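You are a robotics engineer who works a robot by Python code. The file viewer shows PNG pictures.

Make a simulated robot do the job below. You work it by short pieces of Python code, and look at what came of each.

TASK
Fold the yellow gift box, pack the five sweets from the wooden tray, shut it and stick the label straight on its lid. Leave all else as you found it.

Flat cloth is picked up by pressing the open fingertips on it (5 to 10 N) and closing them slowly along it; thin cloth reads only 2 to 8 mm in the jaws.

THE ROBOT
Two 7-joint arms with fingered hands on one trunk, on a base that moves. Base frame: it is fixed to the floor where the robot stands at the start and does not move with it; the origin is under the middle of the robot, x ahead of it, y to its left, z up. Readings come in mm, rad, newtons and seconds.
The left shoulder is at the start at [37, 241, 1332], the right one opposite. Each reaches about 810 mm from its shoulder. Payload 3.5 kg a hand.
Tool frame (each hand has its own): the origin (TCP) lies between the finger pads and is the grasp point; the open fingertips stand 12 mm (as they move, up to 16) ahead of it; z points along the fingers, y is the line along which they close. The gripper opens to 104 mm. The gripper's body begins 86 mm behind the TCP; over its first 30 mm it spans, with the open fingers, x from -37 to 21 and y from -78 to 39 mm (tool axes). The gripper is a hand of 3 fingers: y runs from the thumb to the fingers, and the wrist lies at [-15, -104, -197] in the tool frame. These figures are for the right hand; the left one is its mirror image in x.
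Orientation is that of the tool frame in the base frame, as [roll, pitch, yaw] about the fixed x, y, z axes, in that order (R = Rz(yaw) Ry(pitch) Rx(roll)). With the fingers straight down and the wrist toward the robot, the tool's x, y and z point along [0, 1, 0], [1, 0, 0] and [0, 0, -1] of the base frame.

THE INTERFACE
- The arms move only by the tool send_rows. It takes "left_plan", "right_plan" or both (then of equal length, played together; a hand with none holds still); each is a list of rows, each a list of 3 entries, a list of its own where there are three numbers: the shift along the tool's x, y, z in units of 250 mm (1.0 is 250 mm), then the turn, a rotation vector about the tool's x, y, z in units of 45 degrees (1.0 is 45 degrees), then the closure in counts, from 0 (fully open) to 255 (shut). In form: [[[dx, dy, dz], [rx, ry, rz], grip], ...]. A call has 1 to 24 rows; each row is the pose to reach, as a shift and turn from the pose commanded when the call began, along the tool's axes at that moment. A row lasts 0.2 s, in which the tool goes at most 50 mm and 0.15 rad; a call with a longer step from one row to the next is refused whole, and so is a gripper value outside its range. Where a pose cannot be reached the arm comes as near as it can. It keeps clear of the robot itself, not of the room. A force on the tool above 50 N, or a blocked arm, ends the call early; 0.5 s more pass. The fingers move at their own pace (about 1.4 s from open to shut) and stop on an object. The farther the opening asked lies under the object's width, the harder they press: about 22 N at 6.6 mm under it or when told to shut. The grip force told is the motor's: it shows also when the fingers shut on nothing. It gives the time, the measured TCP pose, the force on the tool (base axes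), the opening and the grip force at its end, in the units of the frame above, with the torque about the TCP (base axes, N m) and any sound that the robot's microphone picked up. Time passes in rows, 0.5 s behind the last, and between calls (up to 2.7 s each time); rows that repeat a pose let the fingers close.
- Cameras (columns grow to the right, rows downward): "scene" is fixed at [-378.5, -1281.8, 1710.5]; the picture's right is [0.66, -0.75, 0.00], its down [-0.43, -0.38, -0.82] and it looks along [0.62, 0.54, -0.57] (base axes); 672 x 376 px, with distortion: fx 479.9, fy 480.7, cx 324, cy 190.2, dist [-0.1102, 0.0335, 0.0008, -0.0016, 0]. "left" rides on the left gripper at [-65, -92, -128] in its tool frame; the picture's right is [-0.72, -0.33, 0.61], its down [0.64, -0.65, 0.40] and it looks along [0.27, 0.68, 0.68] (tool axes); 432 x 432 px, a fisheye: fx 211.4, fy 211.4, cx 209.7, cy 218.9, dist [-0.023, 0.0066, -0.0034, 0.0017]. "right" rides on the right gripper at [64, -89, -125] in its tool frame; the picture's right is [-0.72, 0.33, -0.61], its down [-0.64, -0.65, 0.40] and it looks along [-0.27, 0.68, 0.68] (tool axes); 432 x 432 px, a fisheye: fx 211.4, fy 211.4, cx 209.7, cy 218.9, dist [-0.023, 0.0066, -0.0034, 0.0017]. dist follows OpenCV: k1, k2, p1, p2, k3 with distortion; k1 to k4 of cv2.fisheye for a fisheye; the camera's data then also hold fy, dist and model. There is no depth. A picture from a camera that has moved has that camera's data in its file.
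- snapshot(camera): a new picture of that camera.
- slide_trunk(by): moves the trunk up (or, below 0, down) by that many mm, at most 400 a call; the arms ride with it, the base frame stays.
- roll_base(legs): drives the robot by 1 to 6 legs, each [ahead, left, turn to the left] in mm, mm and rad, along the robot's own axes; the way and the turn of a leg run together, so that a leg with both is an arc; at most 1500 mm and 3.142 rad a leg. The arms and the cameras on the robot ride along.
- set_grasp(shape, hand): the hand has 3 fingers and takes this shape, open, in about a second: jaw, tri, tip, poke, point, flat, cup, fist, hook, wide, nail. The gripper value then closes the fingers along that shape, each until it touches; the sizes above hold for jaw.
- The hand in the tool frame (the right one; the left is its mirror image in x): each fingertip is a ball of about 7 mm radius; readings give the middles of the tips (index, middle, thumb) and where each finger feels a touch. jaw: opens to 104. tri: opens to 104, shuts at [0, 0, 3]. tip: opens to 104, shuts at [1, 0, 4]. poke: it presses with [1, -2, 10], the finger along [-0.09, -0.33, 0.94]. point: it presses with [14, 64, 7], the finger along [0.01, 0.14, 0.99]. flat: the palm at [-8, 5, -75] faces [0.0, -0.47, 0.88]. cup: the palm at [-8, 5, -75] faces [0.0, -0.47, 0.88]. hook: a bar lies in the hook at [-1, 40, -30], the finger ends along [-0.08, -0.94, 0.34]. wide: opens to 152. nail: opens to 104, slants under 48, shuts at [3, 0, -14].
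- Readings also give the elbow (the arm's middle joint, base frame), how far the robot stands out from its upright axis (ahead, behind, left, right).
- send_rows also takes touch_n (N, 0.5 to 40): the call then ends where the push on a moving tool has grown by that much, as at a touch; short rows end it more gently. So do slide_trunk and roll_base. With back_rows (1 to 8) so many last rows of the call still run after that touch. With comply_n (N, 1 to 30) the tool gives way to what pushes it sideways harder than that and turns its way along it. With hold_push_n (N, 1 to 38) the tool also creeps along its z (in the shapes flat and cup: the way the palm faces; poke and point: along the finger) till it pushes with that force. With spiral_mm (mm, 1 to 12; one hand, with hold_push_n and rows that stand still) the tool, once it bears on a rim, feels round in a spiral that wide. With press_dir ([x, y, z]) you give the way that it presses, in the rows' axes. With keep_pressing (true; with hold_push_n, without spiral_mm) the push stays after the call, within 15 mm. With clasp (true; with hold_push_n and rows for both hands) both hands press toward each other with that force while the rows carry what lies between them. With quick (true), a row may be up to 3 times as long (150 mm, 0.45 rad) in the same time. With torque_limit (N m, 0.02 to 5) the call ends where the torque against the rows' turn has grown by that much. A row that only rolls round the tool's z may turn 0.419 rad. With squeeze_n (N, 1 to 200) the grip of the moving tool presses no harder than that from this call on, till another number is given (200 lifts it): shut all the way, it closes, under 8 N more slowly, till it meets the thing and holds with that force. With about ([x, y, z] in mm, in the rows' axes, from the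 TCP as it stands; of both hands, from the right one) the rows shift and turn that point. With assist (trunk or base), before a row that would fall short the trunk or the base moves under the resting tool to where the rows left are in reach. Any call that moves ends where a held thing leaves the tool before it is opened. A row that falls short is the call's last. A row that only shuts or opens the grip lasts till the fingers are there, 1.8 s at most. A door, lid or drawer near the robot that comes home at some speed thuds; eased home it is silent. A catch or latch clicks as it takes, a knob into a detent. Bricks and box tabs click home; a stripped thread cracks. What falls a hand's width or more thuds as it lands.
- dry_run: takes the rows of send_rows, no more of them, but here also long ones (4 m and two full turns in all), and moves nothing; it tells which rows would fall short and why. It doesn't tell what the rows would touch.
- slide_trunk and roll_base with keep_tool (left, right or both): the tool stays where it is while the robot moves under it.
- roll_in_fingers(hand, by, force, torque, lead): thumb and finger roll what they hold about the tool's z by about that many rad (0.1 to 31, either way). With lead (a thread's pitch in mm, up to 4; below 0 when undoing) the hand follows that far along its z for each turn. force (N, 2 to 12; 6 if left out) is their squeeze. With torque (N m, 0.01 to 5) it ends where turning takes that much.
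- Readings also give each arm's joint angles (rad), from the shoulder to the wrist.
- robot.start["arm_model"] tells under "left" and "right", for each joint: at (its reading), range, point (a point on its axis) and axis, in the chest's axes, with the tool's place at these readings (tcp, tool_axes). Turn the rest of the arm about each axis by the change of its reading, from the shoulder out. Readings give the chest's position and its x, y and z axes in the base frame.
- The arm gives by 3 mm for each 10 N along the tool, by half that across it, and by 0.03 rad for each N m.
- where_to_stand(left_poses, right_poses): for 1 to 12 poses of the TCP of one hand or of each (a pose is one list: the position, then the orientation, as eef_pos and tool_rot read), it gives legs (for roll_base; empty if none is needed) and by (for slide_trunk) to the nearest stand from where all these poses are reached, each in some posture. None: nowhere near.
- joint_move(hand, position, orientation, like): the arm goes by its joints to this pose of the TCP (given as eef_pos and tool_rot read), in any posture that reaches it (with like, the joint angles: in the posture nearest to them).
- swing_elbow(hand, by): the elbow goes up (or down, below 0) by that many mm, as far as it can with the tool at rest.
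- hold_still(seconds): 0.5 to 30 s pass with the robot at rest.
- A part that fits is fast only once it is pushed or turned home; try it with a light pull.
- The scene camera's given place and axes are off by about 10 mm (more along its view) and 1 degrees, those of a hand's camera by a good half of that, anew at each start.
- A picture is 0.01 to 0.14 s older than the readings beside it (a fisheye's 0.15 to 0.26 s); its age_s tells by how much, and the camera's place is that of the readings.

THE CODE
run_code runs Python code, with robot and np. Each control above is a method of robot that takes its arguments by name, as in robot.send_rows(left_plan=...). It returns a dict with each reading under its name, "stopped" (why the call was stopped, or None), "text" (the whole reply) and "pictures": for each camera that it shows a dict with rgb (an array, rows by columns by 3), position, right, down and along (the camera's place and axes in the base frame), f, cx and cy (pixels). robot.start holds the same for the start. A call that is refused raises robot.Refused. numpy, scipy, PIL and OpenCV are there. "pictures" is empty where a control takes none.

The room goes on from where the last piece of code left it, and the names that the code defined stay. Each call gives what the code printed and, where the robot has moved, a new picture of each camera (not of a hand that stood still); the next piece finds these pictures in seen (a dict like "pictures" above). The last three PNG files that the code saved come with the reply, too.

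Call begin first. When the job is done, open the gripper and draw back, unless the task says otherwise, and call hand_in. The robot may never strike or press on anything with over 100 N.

Request:
begin()

```text
The code runs in /workdir/runs/start0.
time: 0.0
left_eef_pos: [473.1, -10.2, 1129.8]
left_tool_rot: [3.141, 0.002, 1.572]
left_contact_force: [-0.2, 0.1, 0.3]
left_ft_torque: [0.01, 0.04, 0.0]
left_finger_gap: 103.8
left_grasp_force: 0.1
left_shape: jaw
left_fingertips: [[-6.5, 57.4, 3.2], [10.3, 59.3, 3.6], [0.4, -59.6, 2.5]]
left_joint angles: [0.864, -0.103, -0.749, 1.801, 0.044, -1.995, 0.771]
left_elbow: [271.0, 188.9, 1143.0]
right_eef_pos: [181.7, -673.9, 1004.1]
right_tool_rot: [3.141, -0.001, 1.573]
right_contact_force: [0.2, 0.0, 0.4]
right_ft_torque: [0.01, 0.02, 0.0]
right_finger_gap: 103.5
right_grasp_force: 0.1
right_shape: jaw
right_fingertips: [[5.9, 57.9, 3.1], [-11.2, 59.1, 4.3], [0.0, -58.9, 2.1]]
right_joint angles: [-0.347, 0.661, 1.281, 1.471, 1.159, -1.581, -0.951]
right_elbow: [-40.3, -449.8, 1125.5]
trunk travel left (down, up): [-427.0, 327.0]
robot x, y, heading: [-1.1, 2.1, -0.0]
stands out: [549.0, 240.0, 299.0, 739.0]
chest position: [17.1, -0.9, 1333.3]
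chest axes: [[0.9988, 0.0, -0.0486], [0.0, 1.0, 0.0], [0.0486, 0.0, 0.9988]]
at 0 s; pictures: scene, right, left
```

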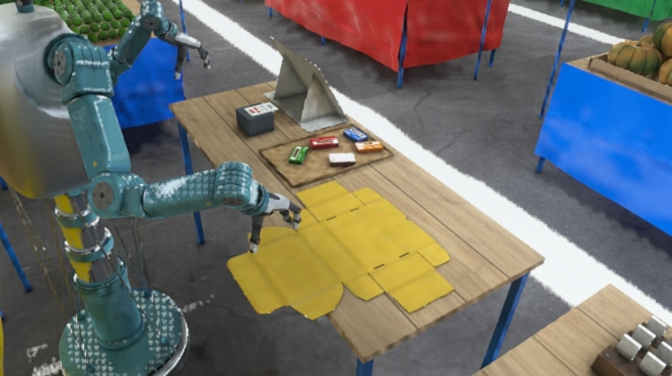

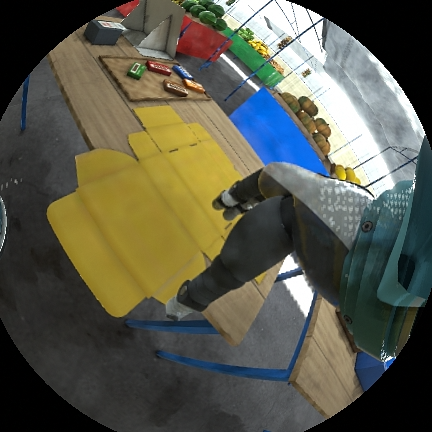

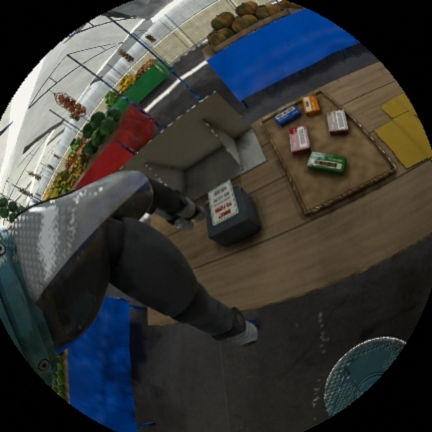

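```python
import numpy as np, cv2, os, json
from PIL import Image
print(os.getcwd(), os.listdir('.'))
st=robot.start
print(st.keys())
for k,p in st['pictures'].items():
    print(k,{kk:(v if kk!='rgb' else v.shape) for kk,v in p.items()})
print(st['arm_model'])
def save(img,name,scale=2,crop=None):
    im=img
    if crop is not None:
        x0,y0,x1,y1=crop; im=im[y0:y1,x0:x1]
    im=cv2.resize(np.ascontiguousarray(im),None,fx=scale,fy=scale,interpolation=cv2.INTER_CUBIC)
    Image.fromarray(im).save(name)
save(st['pictures']['scene']['rgb'],'a.png',3,(150,20,560,376))
save(st['pictures']['right']['rgb'],'b.png',3)
save(st['pictures']['left']['rgb'],'c.png',3)
```

```text
/workdir/runs/start0 ['now.json', '.link', '.new', '.mark', '.shown', 'printed.txt', 'pics']
dict_keys(['stopped', 'text', 'time', 'left_eef_pos', 'left_tool_rot', 'left_contact_force', 'left_ft_torque', 'left_finger_gap', 'left_grasp_force', 'left_shape', 'left_fingertips', 'left_joint angles', 'left_elbow', 'right_eef_pos', 'right_tool_rot', 'right_contact_force', 'right_ft_torque', 'right_finger_gap', 'right_grasp_force', 'right_shape', 'right_fingertips', 'right_joint angles', 'right_elbow', 'trunk travel left (down, up)', 'robot x, y, heading', 'stands out', 'chest position', 'chest axes', 'pictures', 'arm_model'])
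scene {'position': array([ -378.5, -1281.8,  1710.5]), 'right': array([ 0.6591, -0.7521,  0.    ]), 'down': array([-0.4305, -0.3773, -0.8199]), 'along': array([ 0.6166,  0.5404, -0.5725]), 'f': 479.9, 'cx': 324.0, 'cy': 190.2, 'fy': 480.7, 'dist': array([-0.1102,  0.0335,  0.0008, -0.0016,  0.    ]), 'model': 'radial', 'age_s': 0.091, 'rgb': (376, 672, 3)}
right {'position': array([  90.6, -611.4, 1130.6]), 'right': array([ 0.3253, -0.7194,  0.6138]), 'down': array([-0.6534, -0.6402, -0.4041]), 'along': array([ 0.6837, -0.2696, -0.6782]), 'f': 211.4, 'cx': 209.7, 'cy': 218.9, 'fy': 211.4, 'dist': array([-0.023 ,  0.0066, -0.0034,  0.0017]), 'model': 'fisheye', 'age_s': 0.234, 'rgb': (432, 432, 3)}
left {'position': array([ 381.4,  -73.2, 1259.2]), 'right': array([-0.3261, -0.7191, -0.6136]), 'down': array([-0.6529,  0.6407, -0.404 ]), 'along': array([ 0.6836,  0.269 , -0.6785]), 'f': 211.4, 'cx': 209.7, 'cy': 218.9, 'fy': 211.4, 'dist': array([-0.023 ,  0.0066, -0.0034,  0.0017]), 'model': 'fisheye', 'age_s': 0.171, 'rgb': (432, 432, 3)}
{'left': {'at': [0.86341, -0.1035, -0.7484, 1.8017, 0.04346, -1.99578, 0.77161], 'range': [[-1.15192, 2.96706], [-0.40143, 2.56563], [-2.56563, 2.56563], [0.03491, 2.51327], [-2.86234, 2.86234], [-2.00713, 2.00713], [-3.00197, 3.00197]], 'point': [[20.0, 173.5, 0.0], [20.0, 240.5, 0.0], [88.4, 231.2, -58.5], [260.2, 189.9, -177.6], [305.3, 126.0, -126.3], [350.5, 5.7, 12.8], [385.7, 5.7, -29.5]], 'axis': [[0.0, -1.0, 0.0], [0.6498, 0.0, 0.7601], [-0.7561, 0.1033, 0.6463], [-0.4997, -0.7288, -0.4681], [-0.2385, 0.6353, -0.7345], [-0.5354, -0.7171, -0.4463], [-0.6399, -0.0006, 0.7685]], 'slides': [False, False, False, False, False, False, False], 'tcp': [464.4, -9.3, -179.2], 'tool_axes': [[-0.0007, 1.0, 0.0002], [0.9988, 0.0006, 0.0485],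 [0.0485, 0.0002, -0.9988]]}, 'right': {'at': [-0.34767, 0.66113, 1.28072, 1.47114, 1.15803, -1.58092, -0.95033], 'range': [[-1.15192, 2.96706], [-0.40143, 2.56563], [-2.56563, 2.56563], [0.03491, 2.51327], [-2.86234, 2.86234], [-2.00713, 2.00713], [-3.00197, 3.00197]], 'point': [[20.0, -173.5, 0.0], [20.0, -240.5, 0.0], [-4.3, -296.1, -67.1], [-47.6, -447.4, -210.7], [-17.4, -535.3, -199.4], [65.9, -689.3, -127.5], [101.1, -689.3, -169.8]], 'axis': [[0.0, -1.0, 0.0], [-0.9402, 0.0, 0.3407], [-0.2689, -0.614, -0.7421], [-0.8411, -0.2257, 0.4916], [0.4403, -0.8136, 0.3797], [-0.6252, -0.5813, -0.5207], [0.6399, 0.0, -0.7684]], 'slides': [False, False, False, False, False, False, False], 'tcp': [179.8, -674.2, -319.5], 'tool_axes': [[0.0, 1.0, 0.0001], [0.9988, 0.0, 0.0486], [0.0486, 0.0001, -0.9988]]}}
at 0 s; pictures: a.png, b.png, c.png
```

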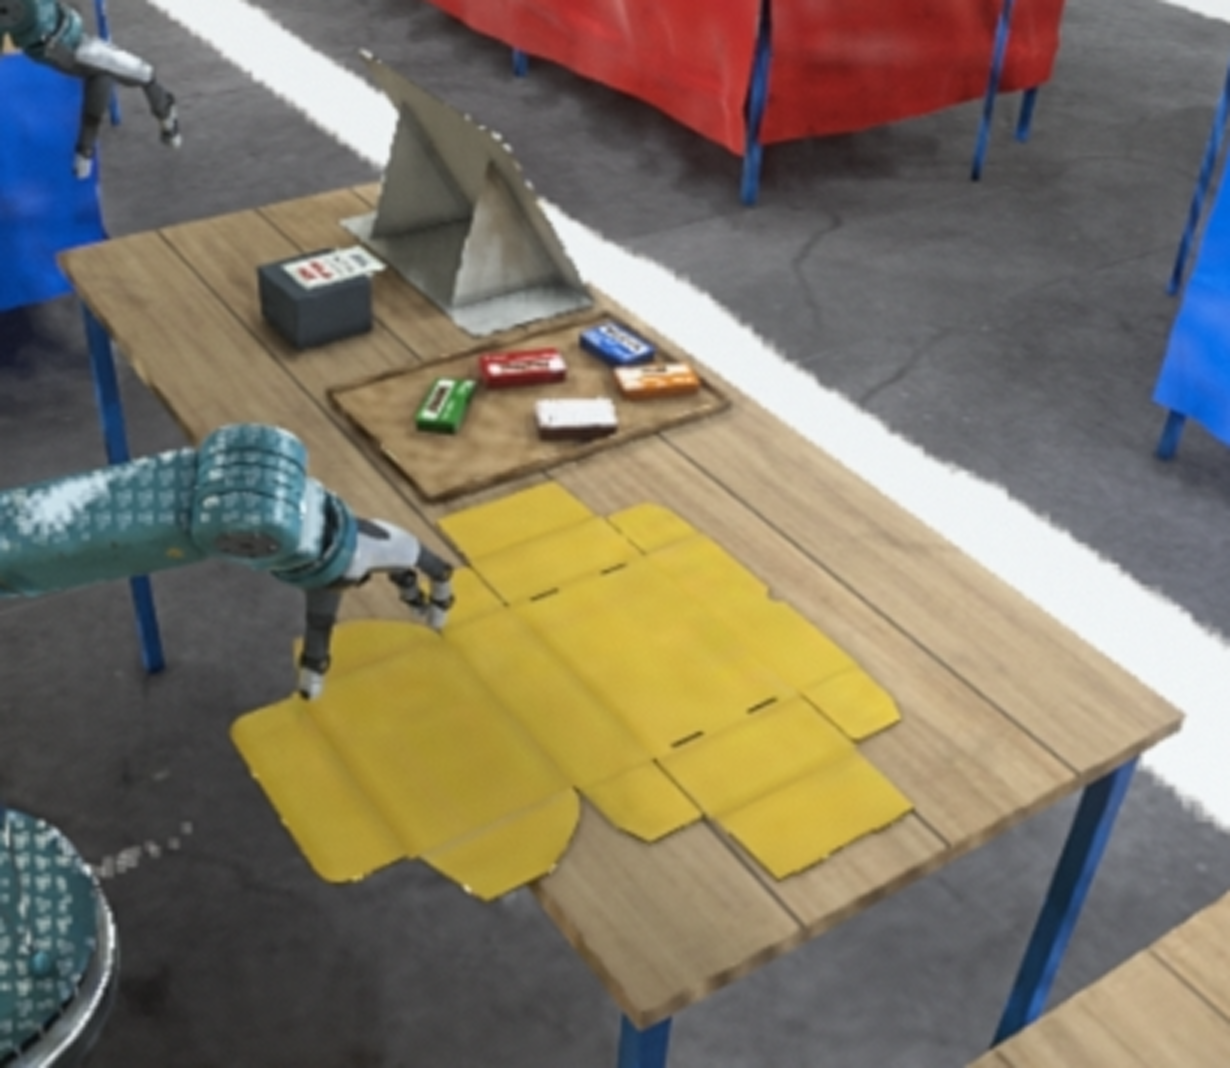

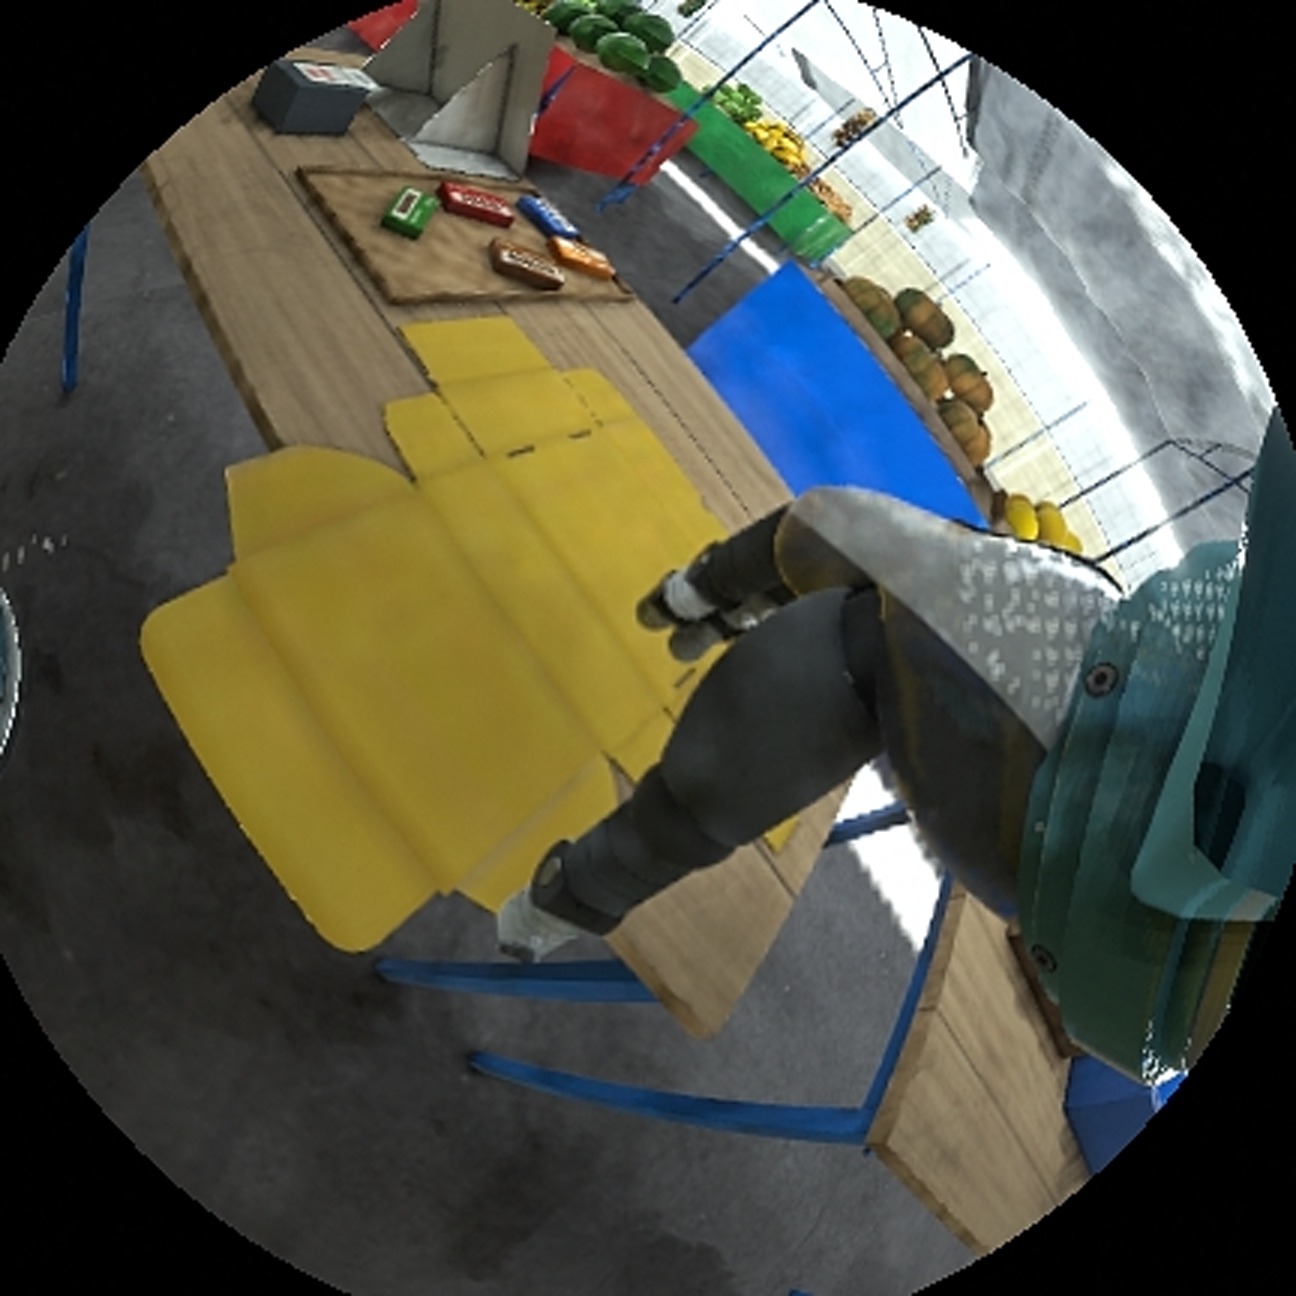

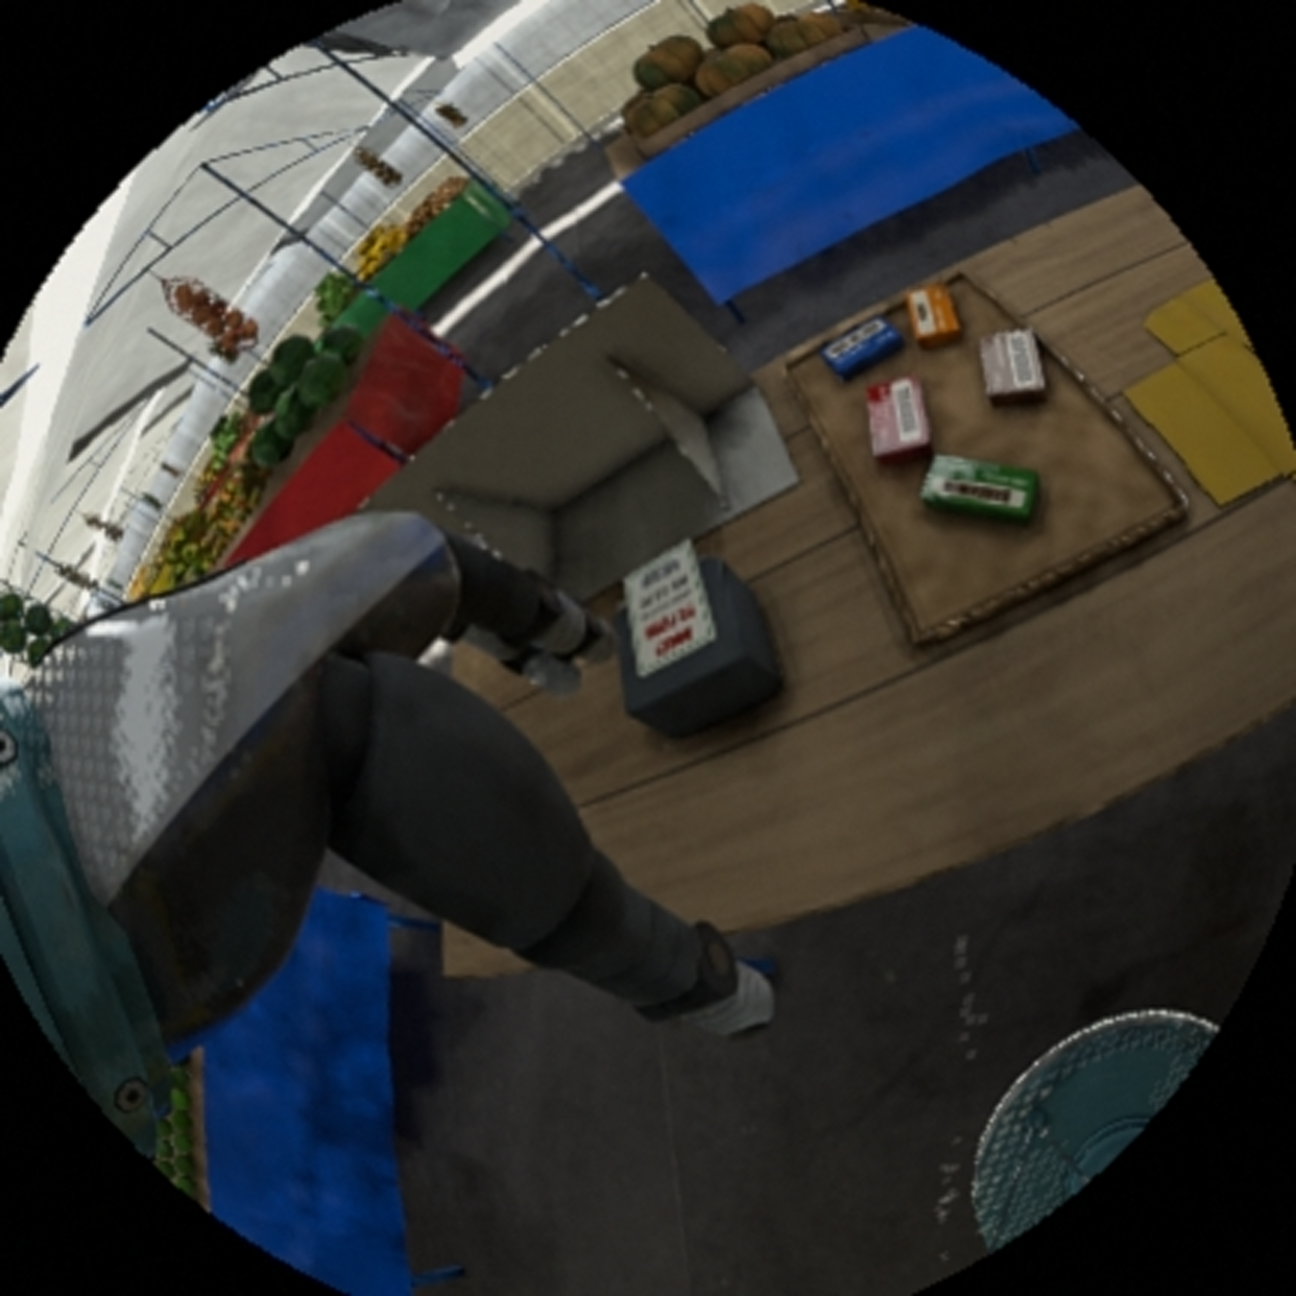

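```python
lib = r'''
import numpy as np, cv2
from PIL import Image
from scipy.spatial.transform import Rotation as Rot
def camR(p):
    R=np.array([p['right'],p['down'],p['along']],float).T
    u,s,vt=np.linalg.svd(R); return u@vt
def camK(p): return np.array([[p['f'],0,p['cx']],[0,p.get('fy',p['f']),p['cy']],[0,0,1.]])
def ray(p,uv):
    uv=np.array(uv,float).reshape(-1,1,2)
    if p['model']=='fisheye':
        xy=(uv.reshape(-1,2)-[p['cx'],p['cy']])/[p['f'],p['fy']]
        rd=np.linalg.norm(xy,axis=1); th=rd.copy(); k=p['dist']
        for i in range(20):
            th=rd/(1+k[0]*th**2+k[1]*th**4+k[2]*th**6+k[3]*th**8)
        d=np.c_[xy/np.maximum(rd,1e-9)[:,None]*np.sin(th)[:,None],np.cos(th)]
    else:
        n=cv2.undistortPoints(uv,camK(p),np.array(p['dist'],float)).reshape(-1,2)
        d=np.c_[n,np.ones(len(n))]; d/=np.linalg.norm(d,axis=1)[:,None]
    return d@camR(p).T
def proj(p,P):
    P=np.array(P,float).reshape(-1,3)
    c=(P-p['position'])@camR(p); k=p['dist']
    if p['model']=='fisheye':
        r=np.linalg.norm(c[:,:2],axis=1); th=np.arctan2(r,c[:,2])
        rd=th*(1+k[0]*th**2+k[1]*th**4+k[2]*th**6+k[3]*th**8)
        xy=c[:,:2]/np.maximum(r,1e-9)[:,None]*rd[:,None]
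        xy[th>1.5]=1e3
    else:
        x=c[:,0]/c[:,2]; y=c[:,1]/c[:,2]; r2=x*x+y*y
        g=1+k[0]*r2+k[1]*r2**2+k[4]*r2**3
        xy=np.c_[x*g+2*k[2]*x*y+k[3]*(r2+2*x*x), y*g+k[2]*(r2+2*y*y)+2*k[3]*x*y]
    return xy*[p['f'],p['fy']]+[p['cx'],p['cy']]
def onz(p,uv,z):
    d=ray(p,uv); t=(z-p['position'][2])/d[:,2]
    return p['position']+d*t[:,None]
def tri(obs):
    A=np.zeros((3,3)); b=np.zeros(3); L=[]
    for p,uv in obs:
        d=ray(p,uv)[0]; M=np.eye(3)-np.outer(d,d); A+=M; b+=M@p['position']; L.append((M,p['position']))
    X=np.linalg.solve(A,b)
    return X,[float(np.linalg.norm(M@(X-o))) for M,o in L]
def save(img,name,scale=2,crop=None,gain=1.0):
    im=img
    if crop is not None:
        x0,y0,x1,y1=crop; im=im[y0:y1,x0:x1]
    im=cv2.resize(np.ascontiguousarray(im),None,fx=scale,fy=scale,interpolation=cv2.INTER_CUBIC)
    if gain!=1: im=np.clip(im.astype(float)*gain,0,255).astype(np.uint8)
    Image.fromarray(im).save(name)
def ortho(p,z,xr,yr,res=1.0,grid=50,name=None,gain=1.0):
    # up = +x, left = +y
    xs=np.arange(xr[1],xr[0],-res); ys=np.arange(yr[1],yr[0],-res)
    X,Y=np.meshgrid(xs,ys,indexing='ij')
    uv=proj(p,np.c_[X.ravel(),Y.ravel(),np.full(X.size,z)]).reshape(X.shape+(2,)).astype(np.float32)
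    im=cv2.remap(p['rgb'],uv[...,0],uv[...,1],cv2.INTER_CUBIC)
    if gain!=1: im=np.clip(im.astype(float)*gain,0,255).astype(np.uint8)
    if grid:
        ov=im.copy()
        for x in np.arange(np.ceil(xr[0]/grid)*grid,xr[1],grid):
            r=int(round((xr[1]-x)/res)); cv2.line(ov,(0,r),(im.shape[1],r),(0,255,255),1)
        for y in np.arange(np.ceil(yr[0]/grid)*grid,yr[1],grid):
            c=int(round((yr[1]-y)/res)); cv2.line(ov,(c,0),(c,im.shape[0]),(0,255,255),1)
        im=cv2.addWeighted(im,0.75,ov,0.25,0)
        for x in np.arange(np.ceil(xr[0]/grid)*grid,xr[1],grid):
            r=int(round((xr[1]-x)/res)); cv2.putText(im,'%d'%x,(2,r-2),0,0.4,(255,255,255),1)
        for y in np.arange(np.ceil(yr[0]/grid)*grid,yr[1],grid):
            c=int(round((yr[1]-y)/res)); cv2.putText(im,'%d'%y,(c+2,12),0,0.4,(255,255,255),1)
    if name: Image.fromarray(im).save(name)
    return im
'''
open('lib.py','w').write(lib); exec(lib)
S=st['pictures']['scene']; Rr=st['pictures']['right']; Ll=st['pictures']['left']
def s3(x,y): return ((x+.5)/3-.5+150,(y+.5)/3-.5+20)
def f3(x,y): return ((x+.5)/3-.5,(y+.5)/3-.5)
print('tray corner near-right',tri([(S,s3(430,500)),(Rr,f3(390,302)),(Ll,f3(1188,510))]))
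print('tray corner near-left',tri([(S,s3(328,392)),(Rr,f3(298,172)),(Ll,f3(918,642))]))
print('flap corner',tri([(S,s3(439,522)),(Rr,f3(399,326)),(Ll,f3(1220,505))]))
print('flap corner',tri([(S,s3(555,481)),(Rr,f3(511,318)),(Ll,f3(1123,392))]))
print('table corner',tri([(S,s3(640,1010)),(Rr,f3(712,1035))]))
print('lid corner',tri([(S,s3(415,856)),(Rr,f3(447,890))]))
```

```text
tray corner near-right (array([ 538.99490217, -366.24388065,  816.729846  ]), [18.387909718383852, 18.80853020154284, 5.5406123619446035])
tray corner near-left (array([ 622.51264738, -120.13896473,  818.92099258]), [25.29057775840645, 25.009718818078984, 4.3892189429151935])
flap corner (array([ 522.29553319, -394.90233988,  812.19634142]), [17.30753657081504, 17.785926897102854, 5.6359569288714395])
flap corner (array([ 661.05926422, -439.15395792,  813.64800594]), [16.152607513354493, 18.37881730299642, 6.856635633337061])
table corner (array([ 185.85529906, -915.56293135,  801.11932542]), [12.161033867057792, 12.161033867057773])
lid corner (array([ 173.54092072, -696.12661502,  819.82757861]), [14.019980643825484, 14.019980643825402])
at 0 s; pictures: none, as the robot has not moved
```

```python
ortho(S,812,(0,1000),(-1100,400),1.25,100,'a.png')
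ortho(Rr,812,(0,900),(-1100,-100),1.0,100,'b.png')
ortho(Ll,812,(300,1100),(-600,400),1.0,100,'c.png',gain=1.4);
```

```text
at 0 s; pictures: a.png, b.png, c.png
```

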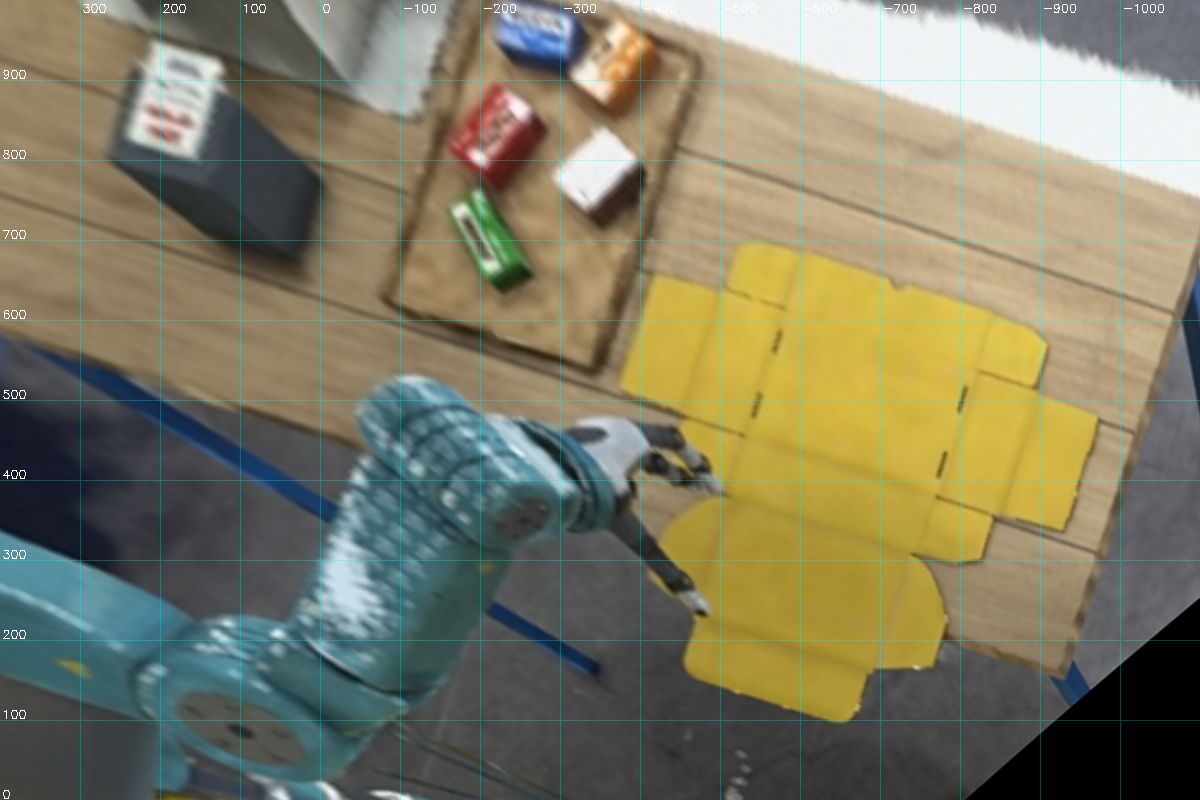

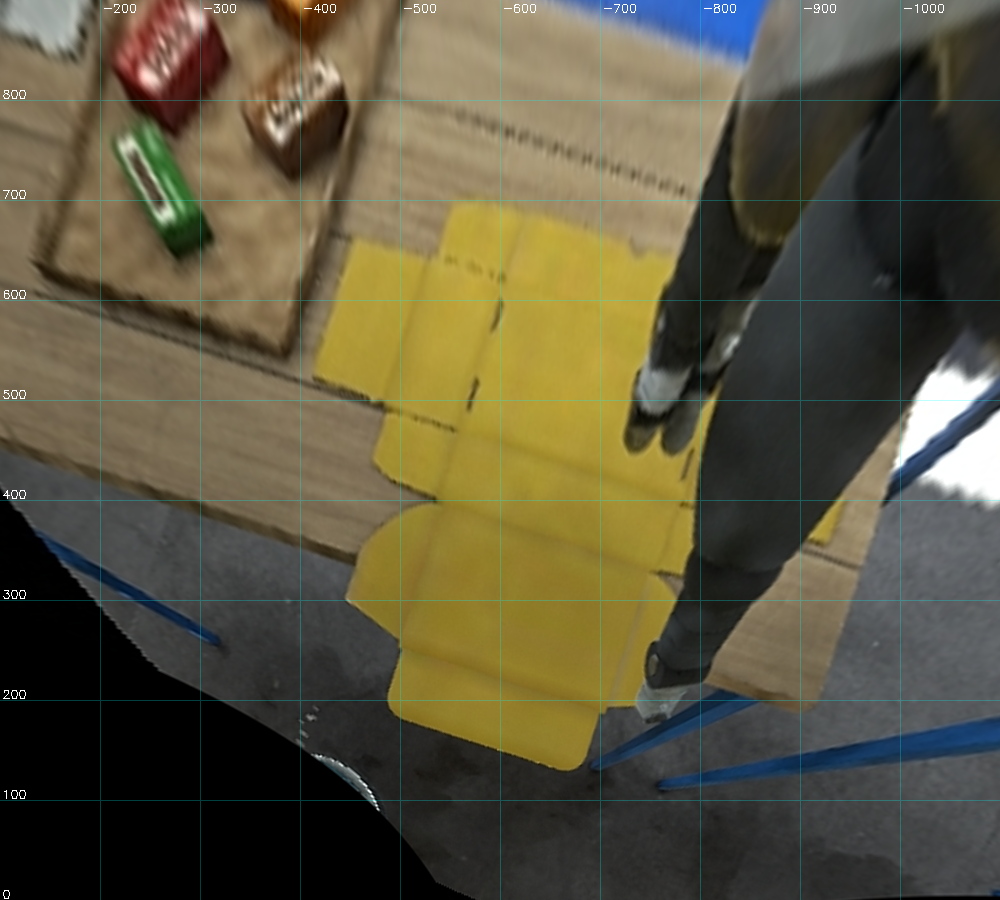

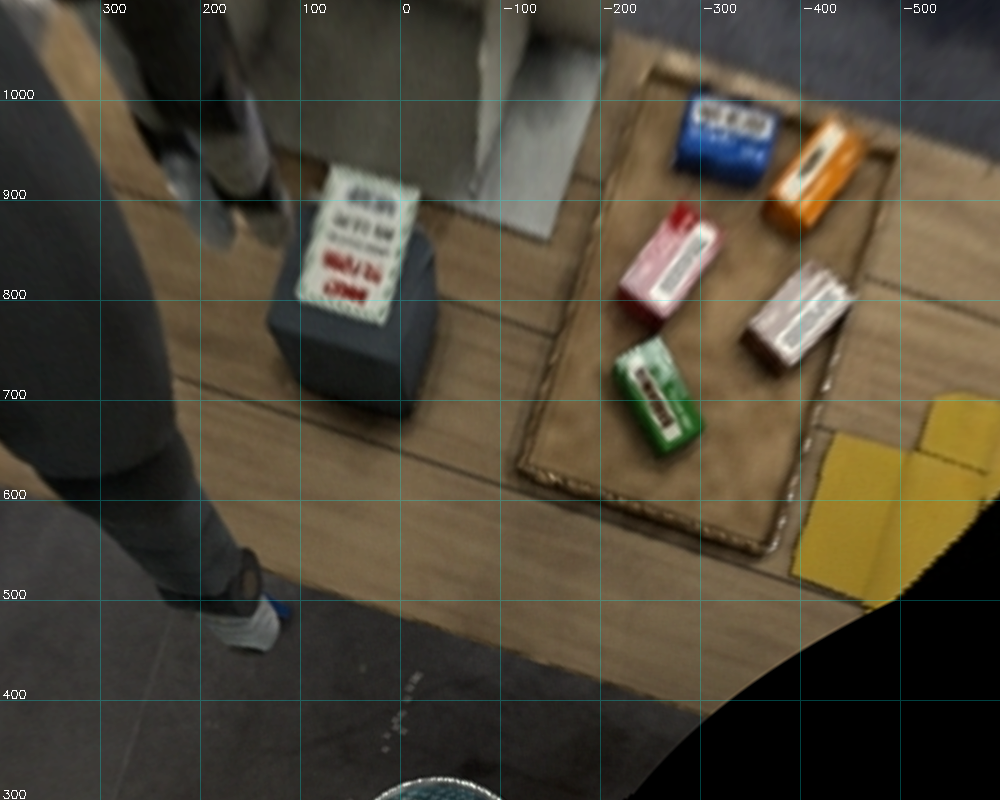

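```python
lib2 = r'''
from scipy.spatial.transform import Slerp
TH=np.radians(-18.4)
def Rz(a): return Rot.from_rotvec([0,0,a]).as_matrix()
def Ry(a): return Rot.from_rotvec([0,a,0]).as_matrix()
def Rx(a): return Rot.from_rotvec([a,0,0]).as_matrix()
RW=Rz(TH)   # working frame W -> base
D=np.radians
DOWN=np.array([[0,1,0],[1,0,0],[0,0,-1.]]).T
G={'last':None,'grip':{'left':0,'right':0},'log':[]}
def upd(r):
    G['last']=r; return r
def pose(h,r=None):
    r=r or G['last']
    return RW.T@np.array(r[h+'_eef_pos'],float), RW.T@Rot.from_euler('xyz',r[h+'_tool_rot']).as_matrix()
def force(h,r=None):
    r=r or G['last']; return RW.T@np.array(r[h+'_contact_force'],float)
def tips(h,r=None):
    r=r or G['last']; p,R=pose(h,r); return p+np.array(r[h+'_fingertips'])@R.T
def rep(r=None,hands=('left','right')):
    r=r or G['last']
    s='t=%.1f stop=%s'%(r['time'],r['stopped'])
    for k in r:
        if 'sound' in k or 'touch' in k or 'short' in k or 'heard' in k: s+=' | %s=%s'%(k,r[k])
    print(s)
    for h in hands:
        p,R=pose(h,r)
        print(' ',h[0].upper(),np.round(p,1),'z',np.round(R[:,2],2),'y',np.round(R[:,1],2),'F',np.round(force(h,r),1),'gap',r[h+'_finger_gap'],'gf',r[h+'_grasp_force'])
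def interp(p0,R0,p1,R1,step=40,astep=0.12,n=None):
    p0=np.array(p0,float);p1=np.array(p1,float)
    rv=Rot.from_matrix(R0.T@R1).as_rotvec()
    if n is None: n=int(max(1,np.ceil(np.linalg.norm(p1-p0)/step),np.ceil(np.linalg.norm(rv)/astep)))
    return [(p0+(p1-p0)*t, R0@Rot.from_rotvec(rv*t).as_matrix()) for t in np.arange(1,n+1)/n]
def mkrows(h,poses,grips):
    p0,R0=pose(h); out=[]
    for (p,R),g in zip(poses,grips):
        out.append([(R0.T@(np.array(p)-p0)/250).tolist(),(Rot.from_matrix(R0.T@R).as_rotvec()/(np.pi/4)).tolist(),int(round(g))])
    return out
def play(L=None,R=None,gl=None,gr=None,**kw):
    # L,R: lists of (p,R) in W
    n=max(len(L or []),len(R or []))
    P={'left':L,'right':R}; Gp={'left':gl,'right':gr}
    for h in P:
        if P[h]:
            P[h]=list(P[h])+[P[h][-1]]*(n-len(P[h]))
            g=Gp[h]
            if g is None: g=G['grip'][h]
            Gp[h]=[g]*n if np.isscalar(g) else list(g)+[g[-1]]*(n-len(g))
    i=0
    while i<n:
        a={}
        for h in P:
            if P[h]:
                a[h+'_plan']=mkrows(h,P[h][i:i+24],Gp[h][i:i+24]); G['grip'][h]=Gp[h][i:i+24][-1]
        r=upd(robot.send_rows(**a,**kw)); i+=24
        if r['stopped']: break
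    return r
def wp(h,pts,step=40,astep=0.12,start=None):
    p,R=start or pose(h); out=[]
    for q in pts:
        if isinstance(q,tuple) and len(q)==2: p1,R1=q
        else: p1,R1=q,R
        if p1 is None: p1=p
        out+=interp(p,R,p1,R1,step,astep); p,R=np.array(p1,float),R1
    return out
def go(h,*pts,g=None,step=40,astep=0.12,**kw):
    P=wp(h,pts,step,astep)
    return play(L=P,gl=g,**kw) if h=='left' else play(R=P,gr=g,**kw)
def go2(l,r,gl=None,gr=None,step=40,astep=0.12,**kw):
    return play(L=wp('left',l,step,astep),R=wp('right',r,step,astep),gl=gl,gr=gr,**kw)
def dry(h,*pts):
    P=wp(h,pts,150,0.45)
    if len(P)>24: P=[P[int(round(i))] for i in np.linspace(0,len(P)-1,24)]
    r=robot.dry_run(**{h+'_plan':mkrows(h,P,[G['grip'][h]]*len(P))})
    return r['text']
def b6(p,R): return (RW@np.array(p,float)).tolist(), Rot.from_matrix(RW@R).as_euler('xyz').tolist()
def jm(h,p,R,like=None):
    a,b=b6(p,R); kw={} if like is None else {'like':list(like)}
    return upd(robot.joint_move(hand=h,position=a,orientation=b,**kw))
def shape(h,s):
    G['grip'][h]=0; return upd(robot.set_grasp(shape=s,hand=h))
def toW(p):
    q=dict(p)
    for k in ('position','right','down','along'): q[k]=RW.T@np.array(p[k],float)
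    return q
'''
open('lib2.py','w').write(lib2); exec(lib2)
upd(st); rep()
# ready pose in base frame
r=go2([(RW.T@np.array([400,200,1150.]),RW.T@DOWN)],[RW.T@np.array([181,-674,1100.]),(RW.T@np.array([400,-200,1150.]),RW.T@DOWN)])
rep(); print(r['text'])
```

```text
t=0.0 stop=None
  L [ 452.1  139.7 1129.8] z [ 0. -0. -1.] y [0.95 0.32 0.  ] F [-0.2  0.   0.3] gap 103.8 gf 0.1
  R [ 385.1 -582.1 1004.1] z [ 0.  0. -1.] y [0.95 0.32 0.  ] F [0.2 0.1 0.4] gap 103.5 gf 0.1
t=2.8 stop=None
  L [ 316.5  315.3 1151.8] z [ 0. -0. -1.] y [0.95 0.32 0.  ] F [-0.   0.4 -0.7] gap 103.8 gf 0.1
  R [ 422.8 -259.9 1130.3] z [-0.   -0.01 -1.  ] y [ 0.95  0.31 -0.  ] F [ 0.3 -0.4 -0.3] gap 103.8 gf 0.1
time: 2.8
left_eef_pos: [399.8, 199.3, 1151.8]
left_tool_rot: [3.141, 0.002, 1.572]
left_contact_force: [0.1, 0.4, -0.7]
left_ft_torque: [0.0, 0.02, -0.02]
left_finger_gap: 103.8
left_grasp_force: 0.1
left_shape: jaw
left_fingertips: [[-6.5, 57.4, 3.2], [10.3, 59.3, 3.6], [0.4, -59.6, 2.5]]
left_joint angles: [1.1, 0.908, -0.915, 2.417, 0.88, -1.777, 1.203]
left_elbow: [224.3, 465.7, 1245.2]
right_eef_pos: [319.1, -380.1, 1130.3]
right_tool_rot: [-3.137, 0.005, 1.568]
right_contact_force: [0.1, -0.5, -0.3]
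right_ft_torque: [0.0, -0.02, 0.0]
right_finger_gap: 103.8
right_grasp_force: 0.1
right_shape: jaw
right_fingertips: [[5.9, 57.9, 3.1], [-11.2, 59.1, 4.3], [0.0, -58.9, 2.1]]
right_joint angles: [-0.236, 0.909, 0.658, 2.515, 1.047, -1.67, 0.433]
right_elbow: [11.0, -486.7, 1161.2]
right hand out of reach, approached as far as the arm can: row 12 (row 12: joint 4 at its end (1 is at the shoulder); short by 11.0 mm and 0.0 rad)
left joints allow a turn about the tool's z of: [4.189, -1.571]
right joints allow a turn about the tool's z of: [0.0, -3.84]
trunk travel left (down, up): [-427.0, 327.0]
robot x, y, heading: [-1.1, 2.1, -0.0]
stands out: [476.0, 240.0, 537.0, 565.0]
chest position: [17.5, -0.7, 1333.5]
chest axes: [[0.9988, -0.0001, -0.0489], [0.0001, 1.0, -0.0001], [0.0489, 0.0001, 0.9988]]
at 3 s; pictures: scene, right, left
```

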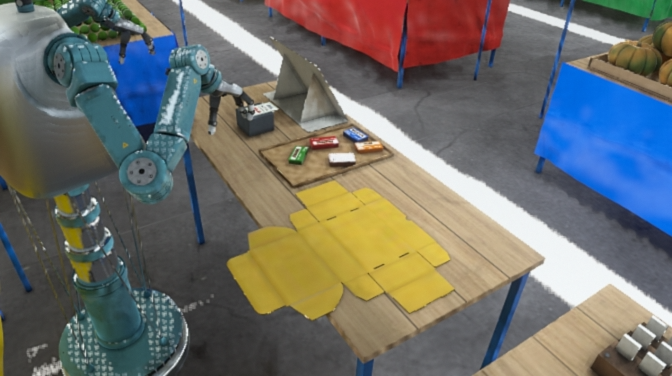

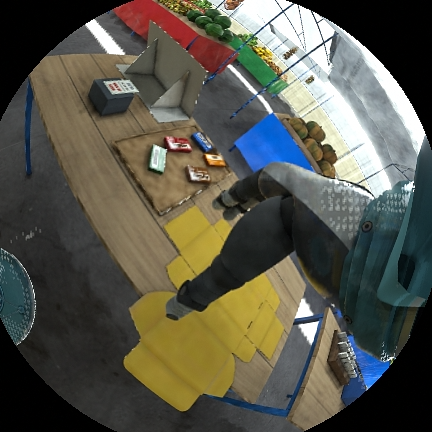

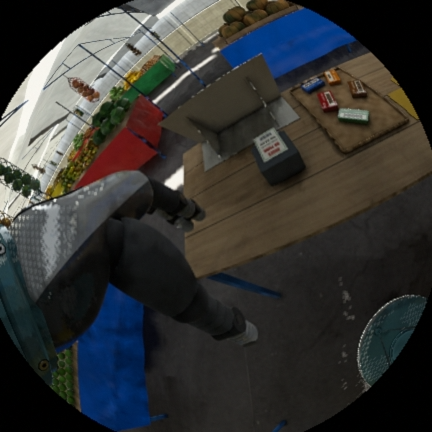

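```python
CAL=[]
def keep(pics,tag=''):
    for k,p in pics.items():
        e={'cam':k,'p':toW(p),'tag':tag}
        if k!='scene': e['pose']=pose(k)
        CAL.append(e)
cur=G['last']; upd(st); keep(st['pictures'],'start'); upd(cur); keep(seen,'ready')
r=upd(robot.roll_base(legs=[[0,0,float(TH)],[0,-484,0]]))
rep(); print(r['text']); print(r['pictures'].keys())
```

```text
t=6.8 stop=None
  L [ 400.5 -281.7 1150.9] z [-0. -0. -1.] y [ 1. -0. -0.] F [ 0.9 -0.6  0.2] gap 103.8 gf 0.1
  R [ 316.7 -863.4 1132.2] z [ 0. -0. -1.] y [ 1. -0.  0.] F [ 0.3 -0.1  0.8] gap 103.8 gf 0.0
time: 6.8
left_eef_pos: [291.1, -393.7, 1150.9]
left_tool_rot: [-3.141, 0.002, 1.247]
left_contact_force: [0.7, -0.9, 0.2]
left_ft_torque: [-0.02, -0.03, -0.02]
left_finger_gap: 103.8
left_grasp_force: 0.1
left_shape: jaw
left_fingertips: [[-6.5, 57.4, 3.2], [10.3, 59.3, 3.6], [0.4, -59.6, 2.5]]
left_joint angles: [1.101, 0.908, -0.913, 2.419, 0.881, -1.778, 1.203]
left_elbow: [206.1, -89.2, 1244.2]
right_eef_pos: [28.0, -919.2, 1132.2]
right_tool_rot: [3.141, 0.001, 1.248]
right_contact_force: [0.3, -0.2, 0.8]
right_ft_torque: [-0.01, 0.02, 0.0]
right_finger_gap: 103.8
right_grasp_force: 0.0
right_shape: jaw
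right_fingertips: [[5.9, 57.9, 3.1], [-11.2, 59.1, 4.3], [0.0, -58.9, 2.1]]
right_joint angles: [-0.237, 0.904, 0.665, 2.512, 1.052, -1.667, 0.424]
right_elbow: [-299.6, -919.0, 1161.6]
trunk travel left (down, up): [-427.0, 327.0]
robot x, y, heading: [-156.3, -456.8, -0.325]
stands out: [476.0, 240.0, 538.0, 562.0]
chest position: [-135.5, -459.6, 1332.5]
chest axes: [[0.9469, -0.3177, -0.0486], [0.318, 0.9481, -0.0013], [0.0464, -0.0142, 0.9988]]
dict_keys([])
at 7 s; pictures: scene, right, left
```

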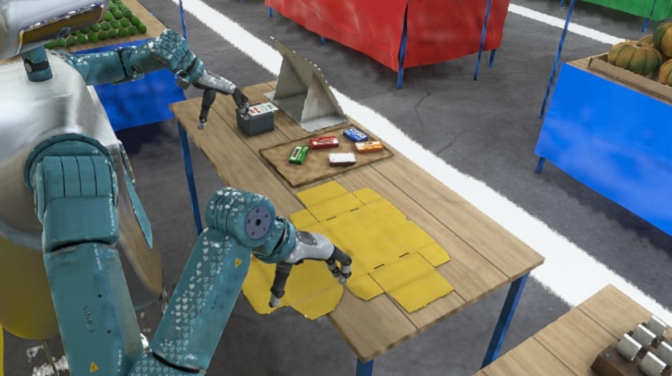

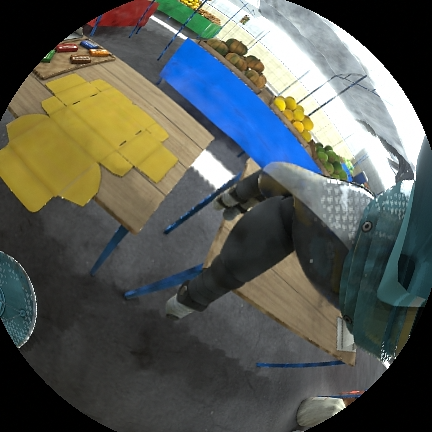

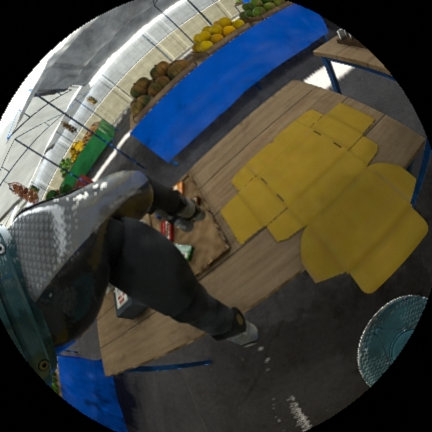

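```python
keep(seen,'drive')
lib3=r'''
from scipy.optimize import least_squares
AM=robot.start['arm_model']
def chest(r=None):
    r=r or G['last']
    return RW.T@np.array(r['chest position'],float), RW.T@np.array(r['chest axes'],float).T
def rodr(a,t):
    K=np.array([[0,-a[2],a[1]],[a[2],0,-a[0]],[-a[1],a[0],0]]); return np.eye(3)+np.sin(t)*K+(1-np.cos(t))*K@K
_AM={h:{k:np.array(AM[h][k],float) for k in ('at','range','point','axis','tcp','tool_axes')} for h in AM}
for h in _AM: _AM[h]['axis']/=np.linalg.norm(_AM[h]['axis'],axis=1)[:,None]
def fk(h,q,ch=None,full=False):
    m=_AM[h]; cp,cR=ch or chest()
    R=cR.copy(); t=cp.copy(); pts=[]; axs=[]
    for i in range(7):
        pts.append(R@m['point'][i]+t); axs.append(R@m['axis'][i])
        Ri=rodr(m['axis'][i],q[i]-m['at'][i]); ti=m['point'][i]-Ri@m['point'][i]
        t=R@ti+t; R=R@Ri
    p=R@m['tcp']+t; Rt=R@m['tool_axes'].T
    return (p,Rt,np.array(pts),np.array(axs)) if full else (p,Rt)
def ik(h,p,R,q0=None,ch=None,it=60,mar=0.03):
    m=_AM[h]; ch=ch or chest()
    q=np.array(G['last'][h+'_joint angles'] if q0 is None else q0,float)
    lo=m['range'][:,0]+mar; hi=m['range'][:,1]-mar
    for k in range(it):
        pp,RR,pts,ax=fk(h,q,ch,True)
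        e=np.r_[(p-pp)/200,Rot.from_matrix(R@RR.T).as_rotvec()]
        if np.linalg.norm(e)<1e-3: break
        J=np.r_[np.cross(ax,pp-pts).T/200,ax.T]; w=np.ones(7)
        for j in range(3):
            Jw=J*w; dq=w*(Jw.T@np.linalg.solve(Jw@Jw.T+2e-3*np.eye(6),e))
            bad=((q<=lo)&(dq<0))|((q>=hi)&(dq>0))
            if not bad.any(): break
            w[bad]=0
        s=np.abs(dq).max(); q=np.clip(q+dq*min(1,0.3/max(s,1e-9)),lo,hi)
    pp,RR=fk(h,q,ch)
    return q,np.linalg.norm(p-pp),np.linalg.norm(Rot.from_matrix(R@RR.T).as_rotvec())
def ikall(h,p,R,ch=None,n=12):
    m=_AM[h]; rs=np.random.RandomState(0); out=[]
    for i in range(n):
        q,e,a=ik(h,np.array(p,float),R,None if i==0 else rs.uniform(m['range'][:,0],m['range'][:,1])*0.7+0.3*m['range'].mean(1),ch)
        if e<2 and a<0.02: out.append((float(np.minimum(q-m['range'][:,0],m['range'][:,1]-q).min()),q))
    return sorted(out,key=lambda x:-x[0])
def ori(yaw=0,pitch=0,roll=0):
    # DOWN, rolled about W x (+: fingertips swing to +y), pitched (+: fingertips swing forward), then yawed
    return Rz(D(yaw))@Ry(-D(pitch))@Rx(D(roll))@DOWN
'''
open('lib3.py','w').write(lib3); exec(lib3)
for h in ('left','right'):
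    p,R=fk(h,G['last'][h+'_joint angles']); print(p,pose(h)[0])
upd(robot.roll_base(legs=[[110,0,0]]))
r=go2([([560,-250,1080],ori())],[([520,-800,1080],ori()),([560,-720,1080],ori())]); rep()
print(r['text'][-700:])
```

```text
[ 399.31380088 -280.46924647 1151.96255936] [ 400.48883284 -281.68705113 1150.9       ]
[ 316.24064538 -861.05561692 1131.94596336] [ 316.71312309 -863.36865687 1132.2       ]
t=10.2 stop=None
  L [ 560.2 -249.5 1080. ] z [ 0. -0. -1.] y [ 1. -0.  0.] F [-0.3  0.4  0.5] gap 103.8 gf 0.0
  R [ 560.6 -719.5 1079.2] z [-0. -0. -1.] y [ 1. -0. -0.] F [ 0.5  0.1 -0.2] gap 103.8 gf 0.0
ce: [0.5, -0.1, -0.2]
right_ft_torque: [0.02, -0.01, -0.02]
right_finger_gap: 103.8
right_grasp_force: 0.0
right_shape: jaw
right_fingertips: [[5.9, 57.9, 3.1], [-11.2, 59.1, 4.3], [0.0, -58.9, 2.1]]
right_joint angles: [0.557, 0.679, -0.449, 2.203, 0.529, -1.712, 0.707]
right_elbow: [-13.7, -947.1, 1131.6]
left joints allow a turn about the tool's z of: [3.84, -1.92]
right joints allow a turn about the tool's z of: [0.524, -3.84]
trunk travel left (down, up): [-427.0, 327.0]
robot x, y, heading: [-48.2, -490.0, -0.326]
stands out: [527.0, 240.0, 549.0, 494.0]
chest position: [-32.0, -497.2, 1334.1]
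chest axes: [[0.9464, -0.3194, -0.0486], [0.3198, 0.9475, -0.0001], [0.046, -0.0154, 0.9988]]
at 10 s; pictures: scene, right, left
```

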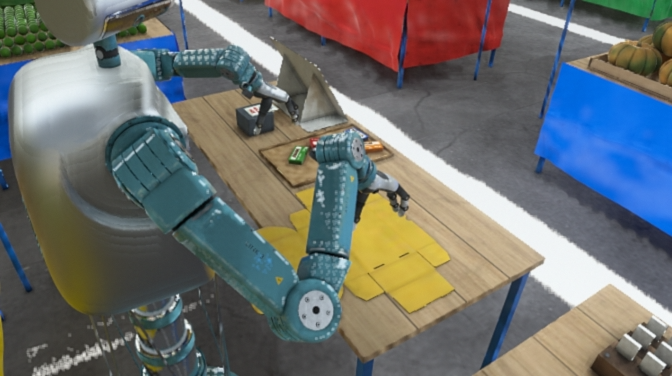

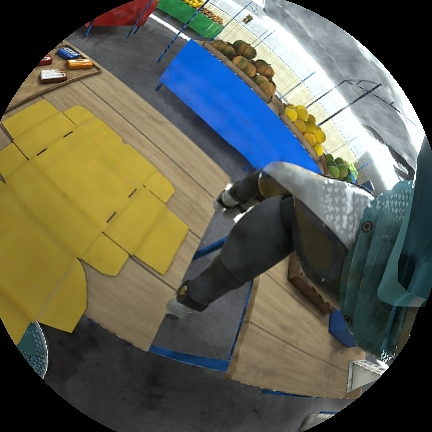

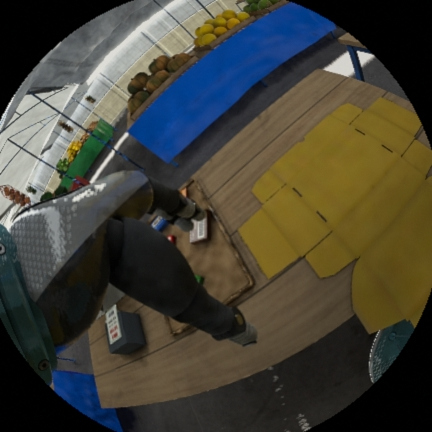

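```python
keep(seen,'v0')
def snap(*cams):
    out={}
    for c in cams:
        r=robot.snapshot(camera=c); out[c]=r['pictures'][c]
        if 'left_eef_pos' in r: upd(r)
    return out
def view(tag,cams=('left','right')):
    upd(robot.hold_still(seconds=0.5)); s=snap(*cams); keep(s,tag); return s
r=go2([([620,-330,980],ori(-20,-10))],[([620,-640,980],ori(20,-10))]); rep(); v1=view('v1')
r=go2([([600,-200,1000],ori(-50,0))],[([600,-770,1000],ori(50,0))]); rep(); v2=view('v2')
r=go2([([520,-330,940],ori(0,15))],[([520,-640,940],ori(0,15))]); rep(); v3=view('v3')
def mont(ims,name,cols=2,scale=1.0):
    h=max(i.shape[0] for i in ims); w=max(i.shape[1] for i in ims); rows=(len(ims)+cols-1)//cols
    M=np.zeros((rows*h,cols*w,3),np.uint8)
    for k,i in enumerate(ims): M[k//cols*h:k//cols*h+i.shape[0],k%cols*w:k%cols*w+i.shape[1]]=i
    save(M,name,scale)
mont([v['left']['rgb'] for v in (v1,v2,v3)]+[v['right']['rgb'] for v in (v1,v2,v3)],'a.png',3,1)
print(robot.snapshot(camera='scene').keys())
```

```text
t=11.7 stop=None
  L [ 618.6 -330.3  980.1] z [-0.16  0.06 -0.98] y [ 0.93 -0.33 -0.17] F [-0.3  0.3 -0.9] gap 103.8 gf 0.0
  R [ 619.3 -639.9  981.4] z [-0.16 -0.05 -0.99] y [ 0.92  0.35 -0.17] F [ 0.  -0.1 -0.9] gap 103.8 gf 0.0
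t=14.2 stop=None
  L [ 599.9 -199.7 1000.4] z [-0.  0. -1.] y [ 0.64 -0.77 -0.  ] F [-0.4  0.4  0.1] gap 103.8 gf 0.0
  R [ 598.8 -770.6 1000.5] z [-0.   -0.01 -1.  ] y [ 0.65  0.76 -0.01] F [-0.4  0.3  0.2] gap 103.8 gf 0.1
t=16.9 stop=None
  L [ 519.2 -330.7  941.5] z [ 0.26  0.   -0.97] y [0.97 0.01 0.26] F [-0.9  0.1  0.5] gap 103.8 gf 0.1
  R [ 518.5 -638.   940.6] z [ 0.26  0.01 -0.97] y [0.97 0.   0.26] F [-0.8 -0.3  0. ] gap 103.8 gf 0.0
dict_keys(['stopped', 'text', 'taken', 'pictures'])
at 17 s; pictures: scene, right, left, a.png
```

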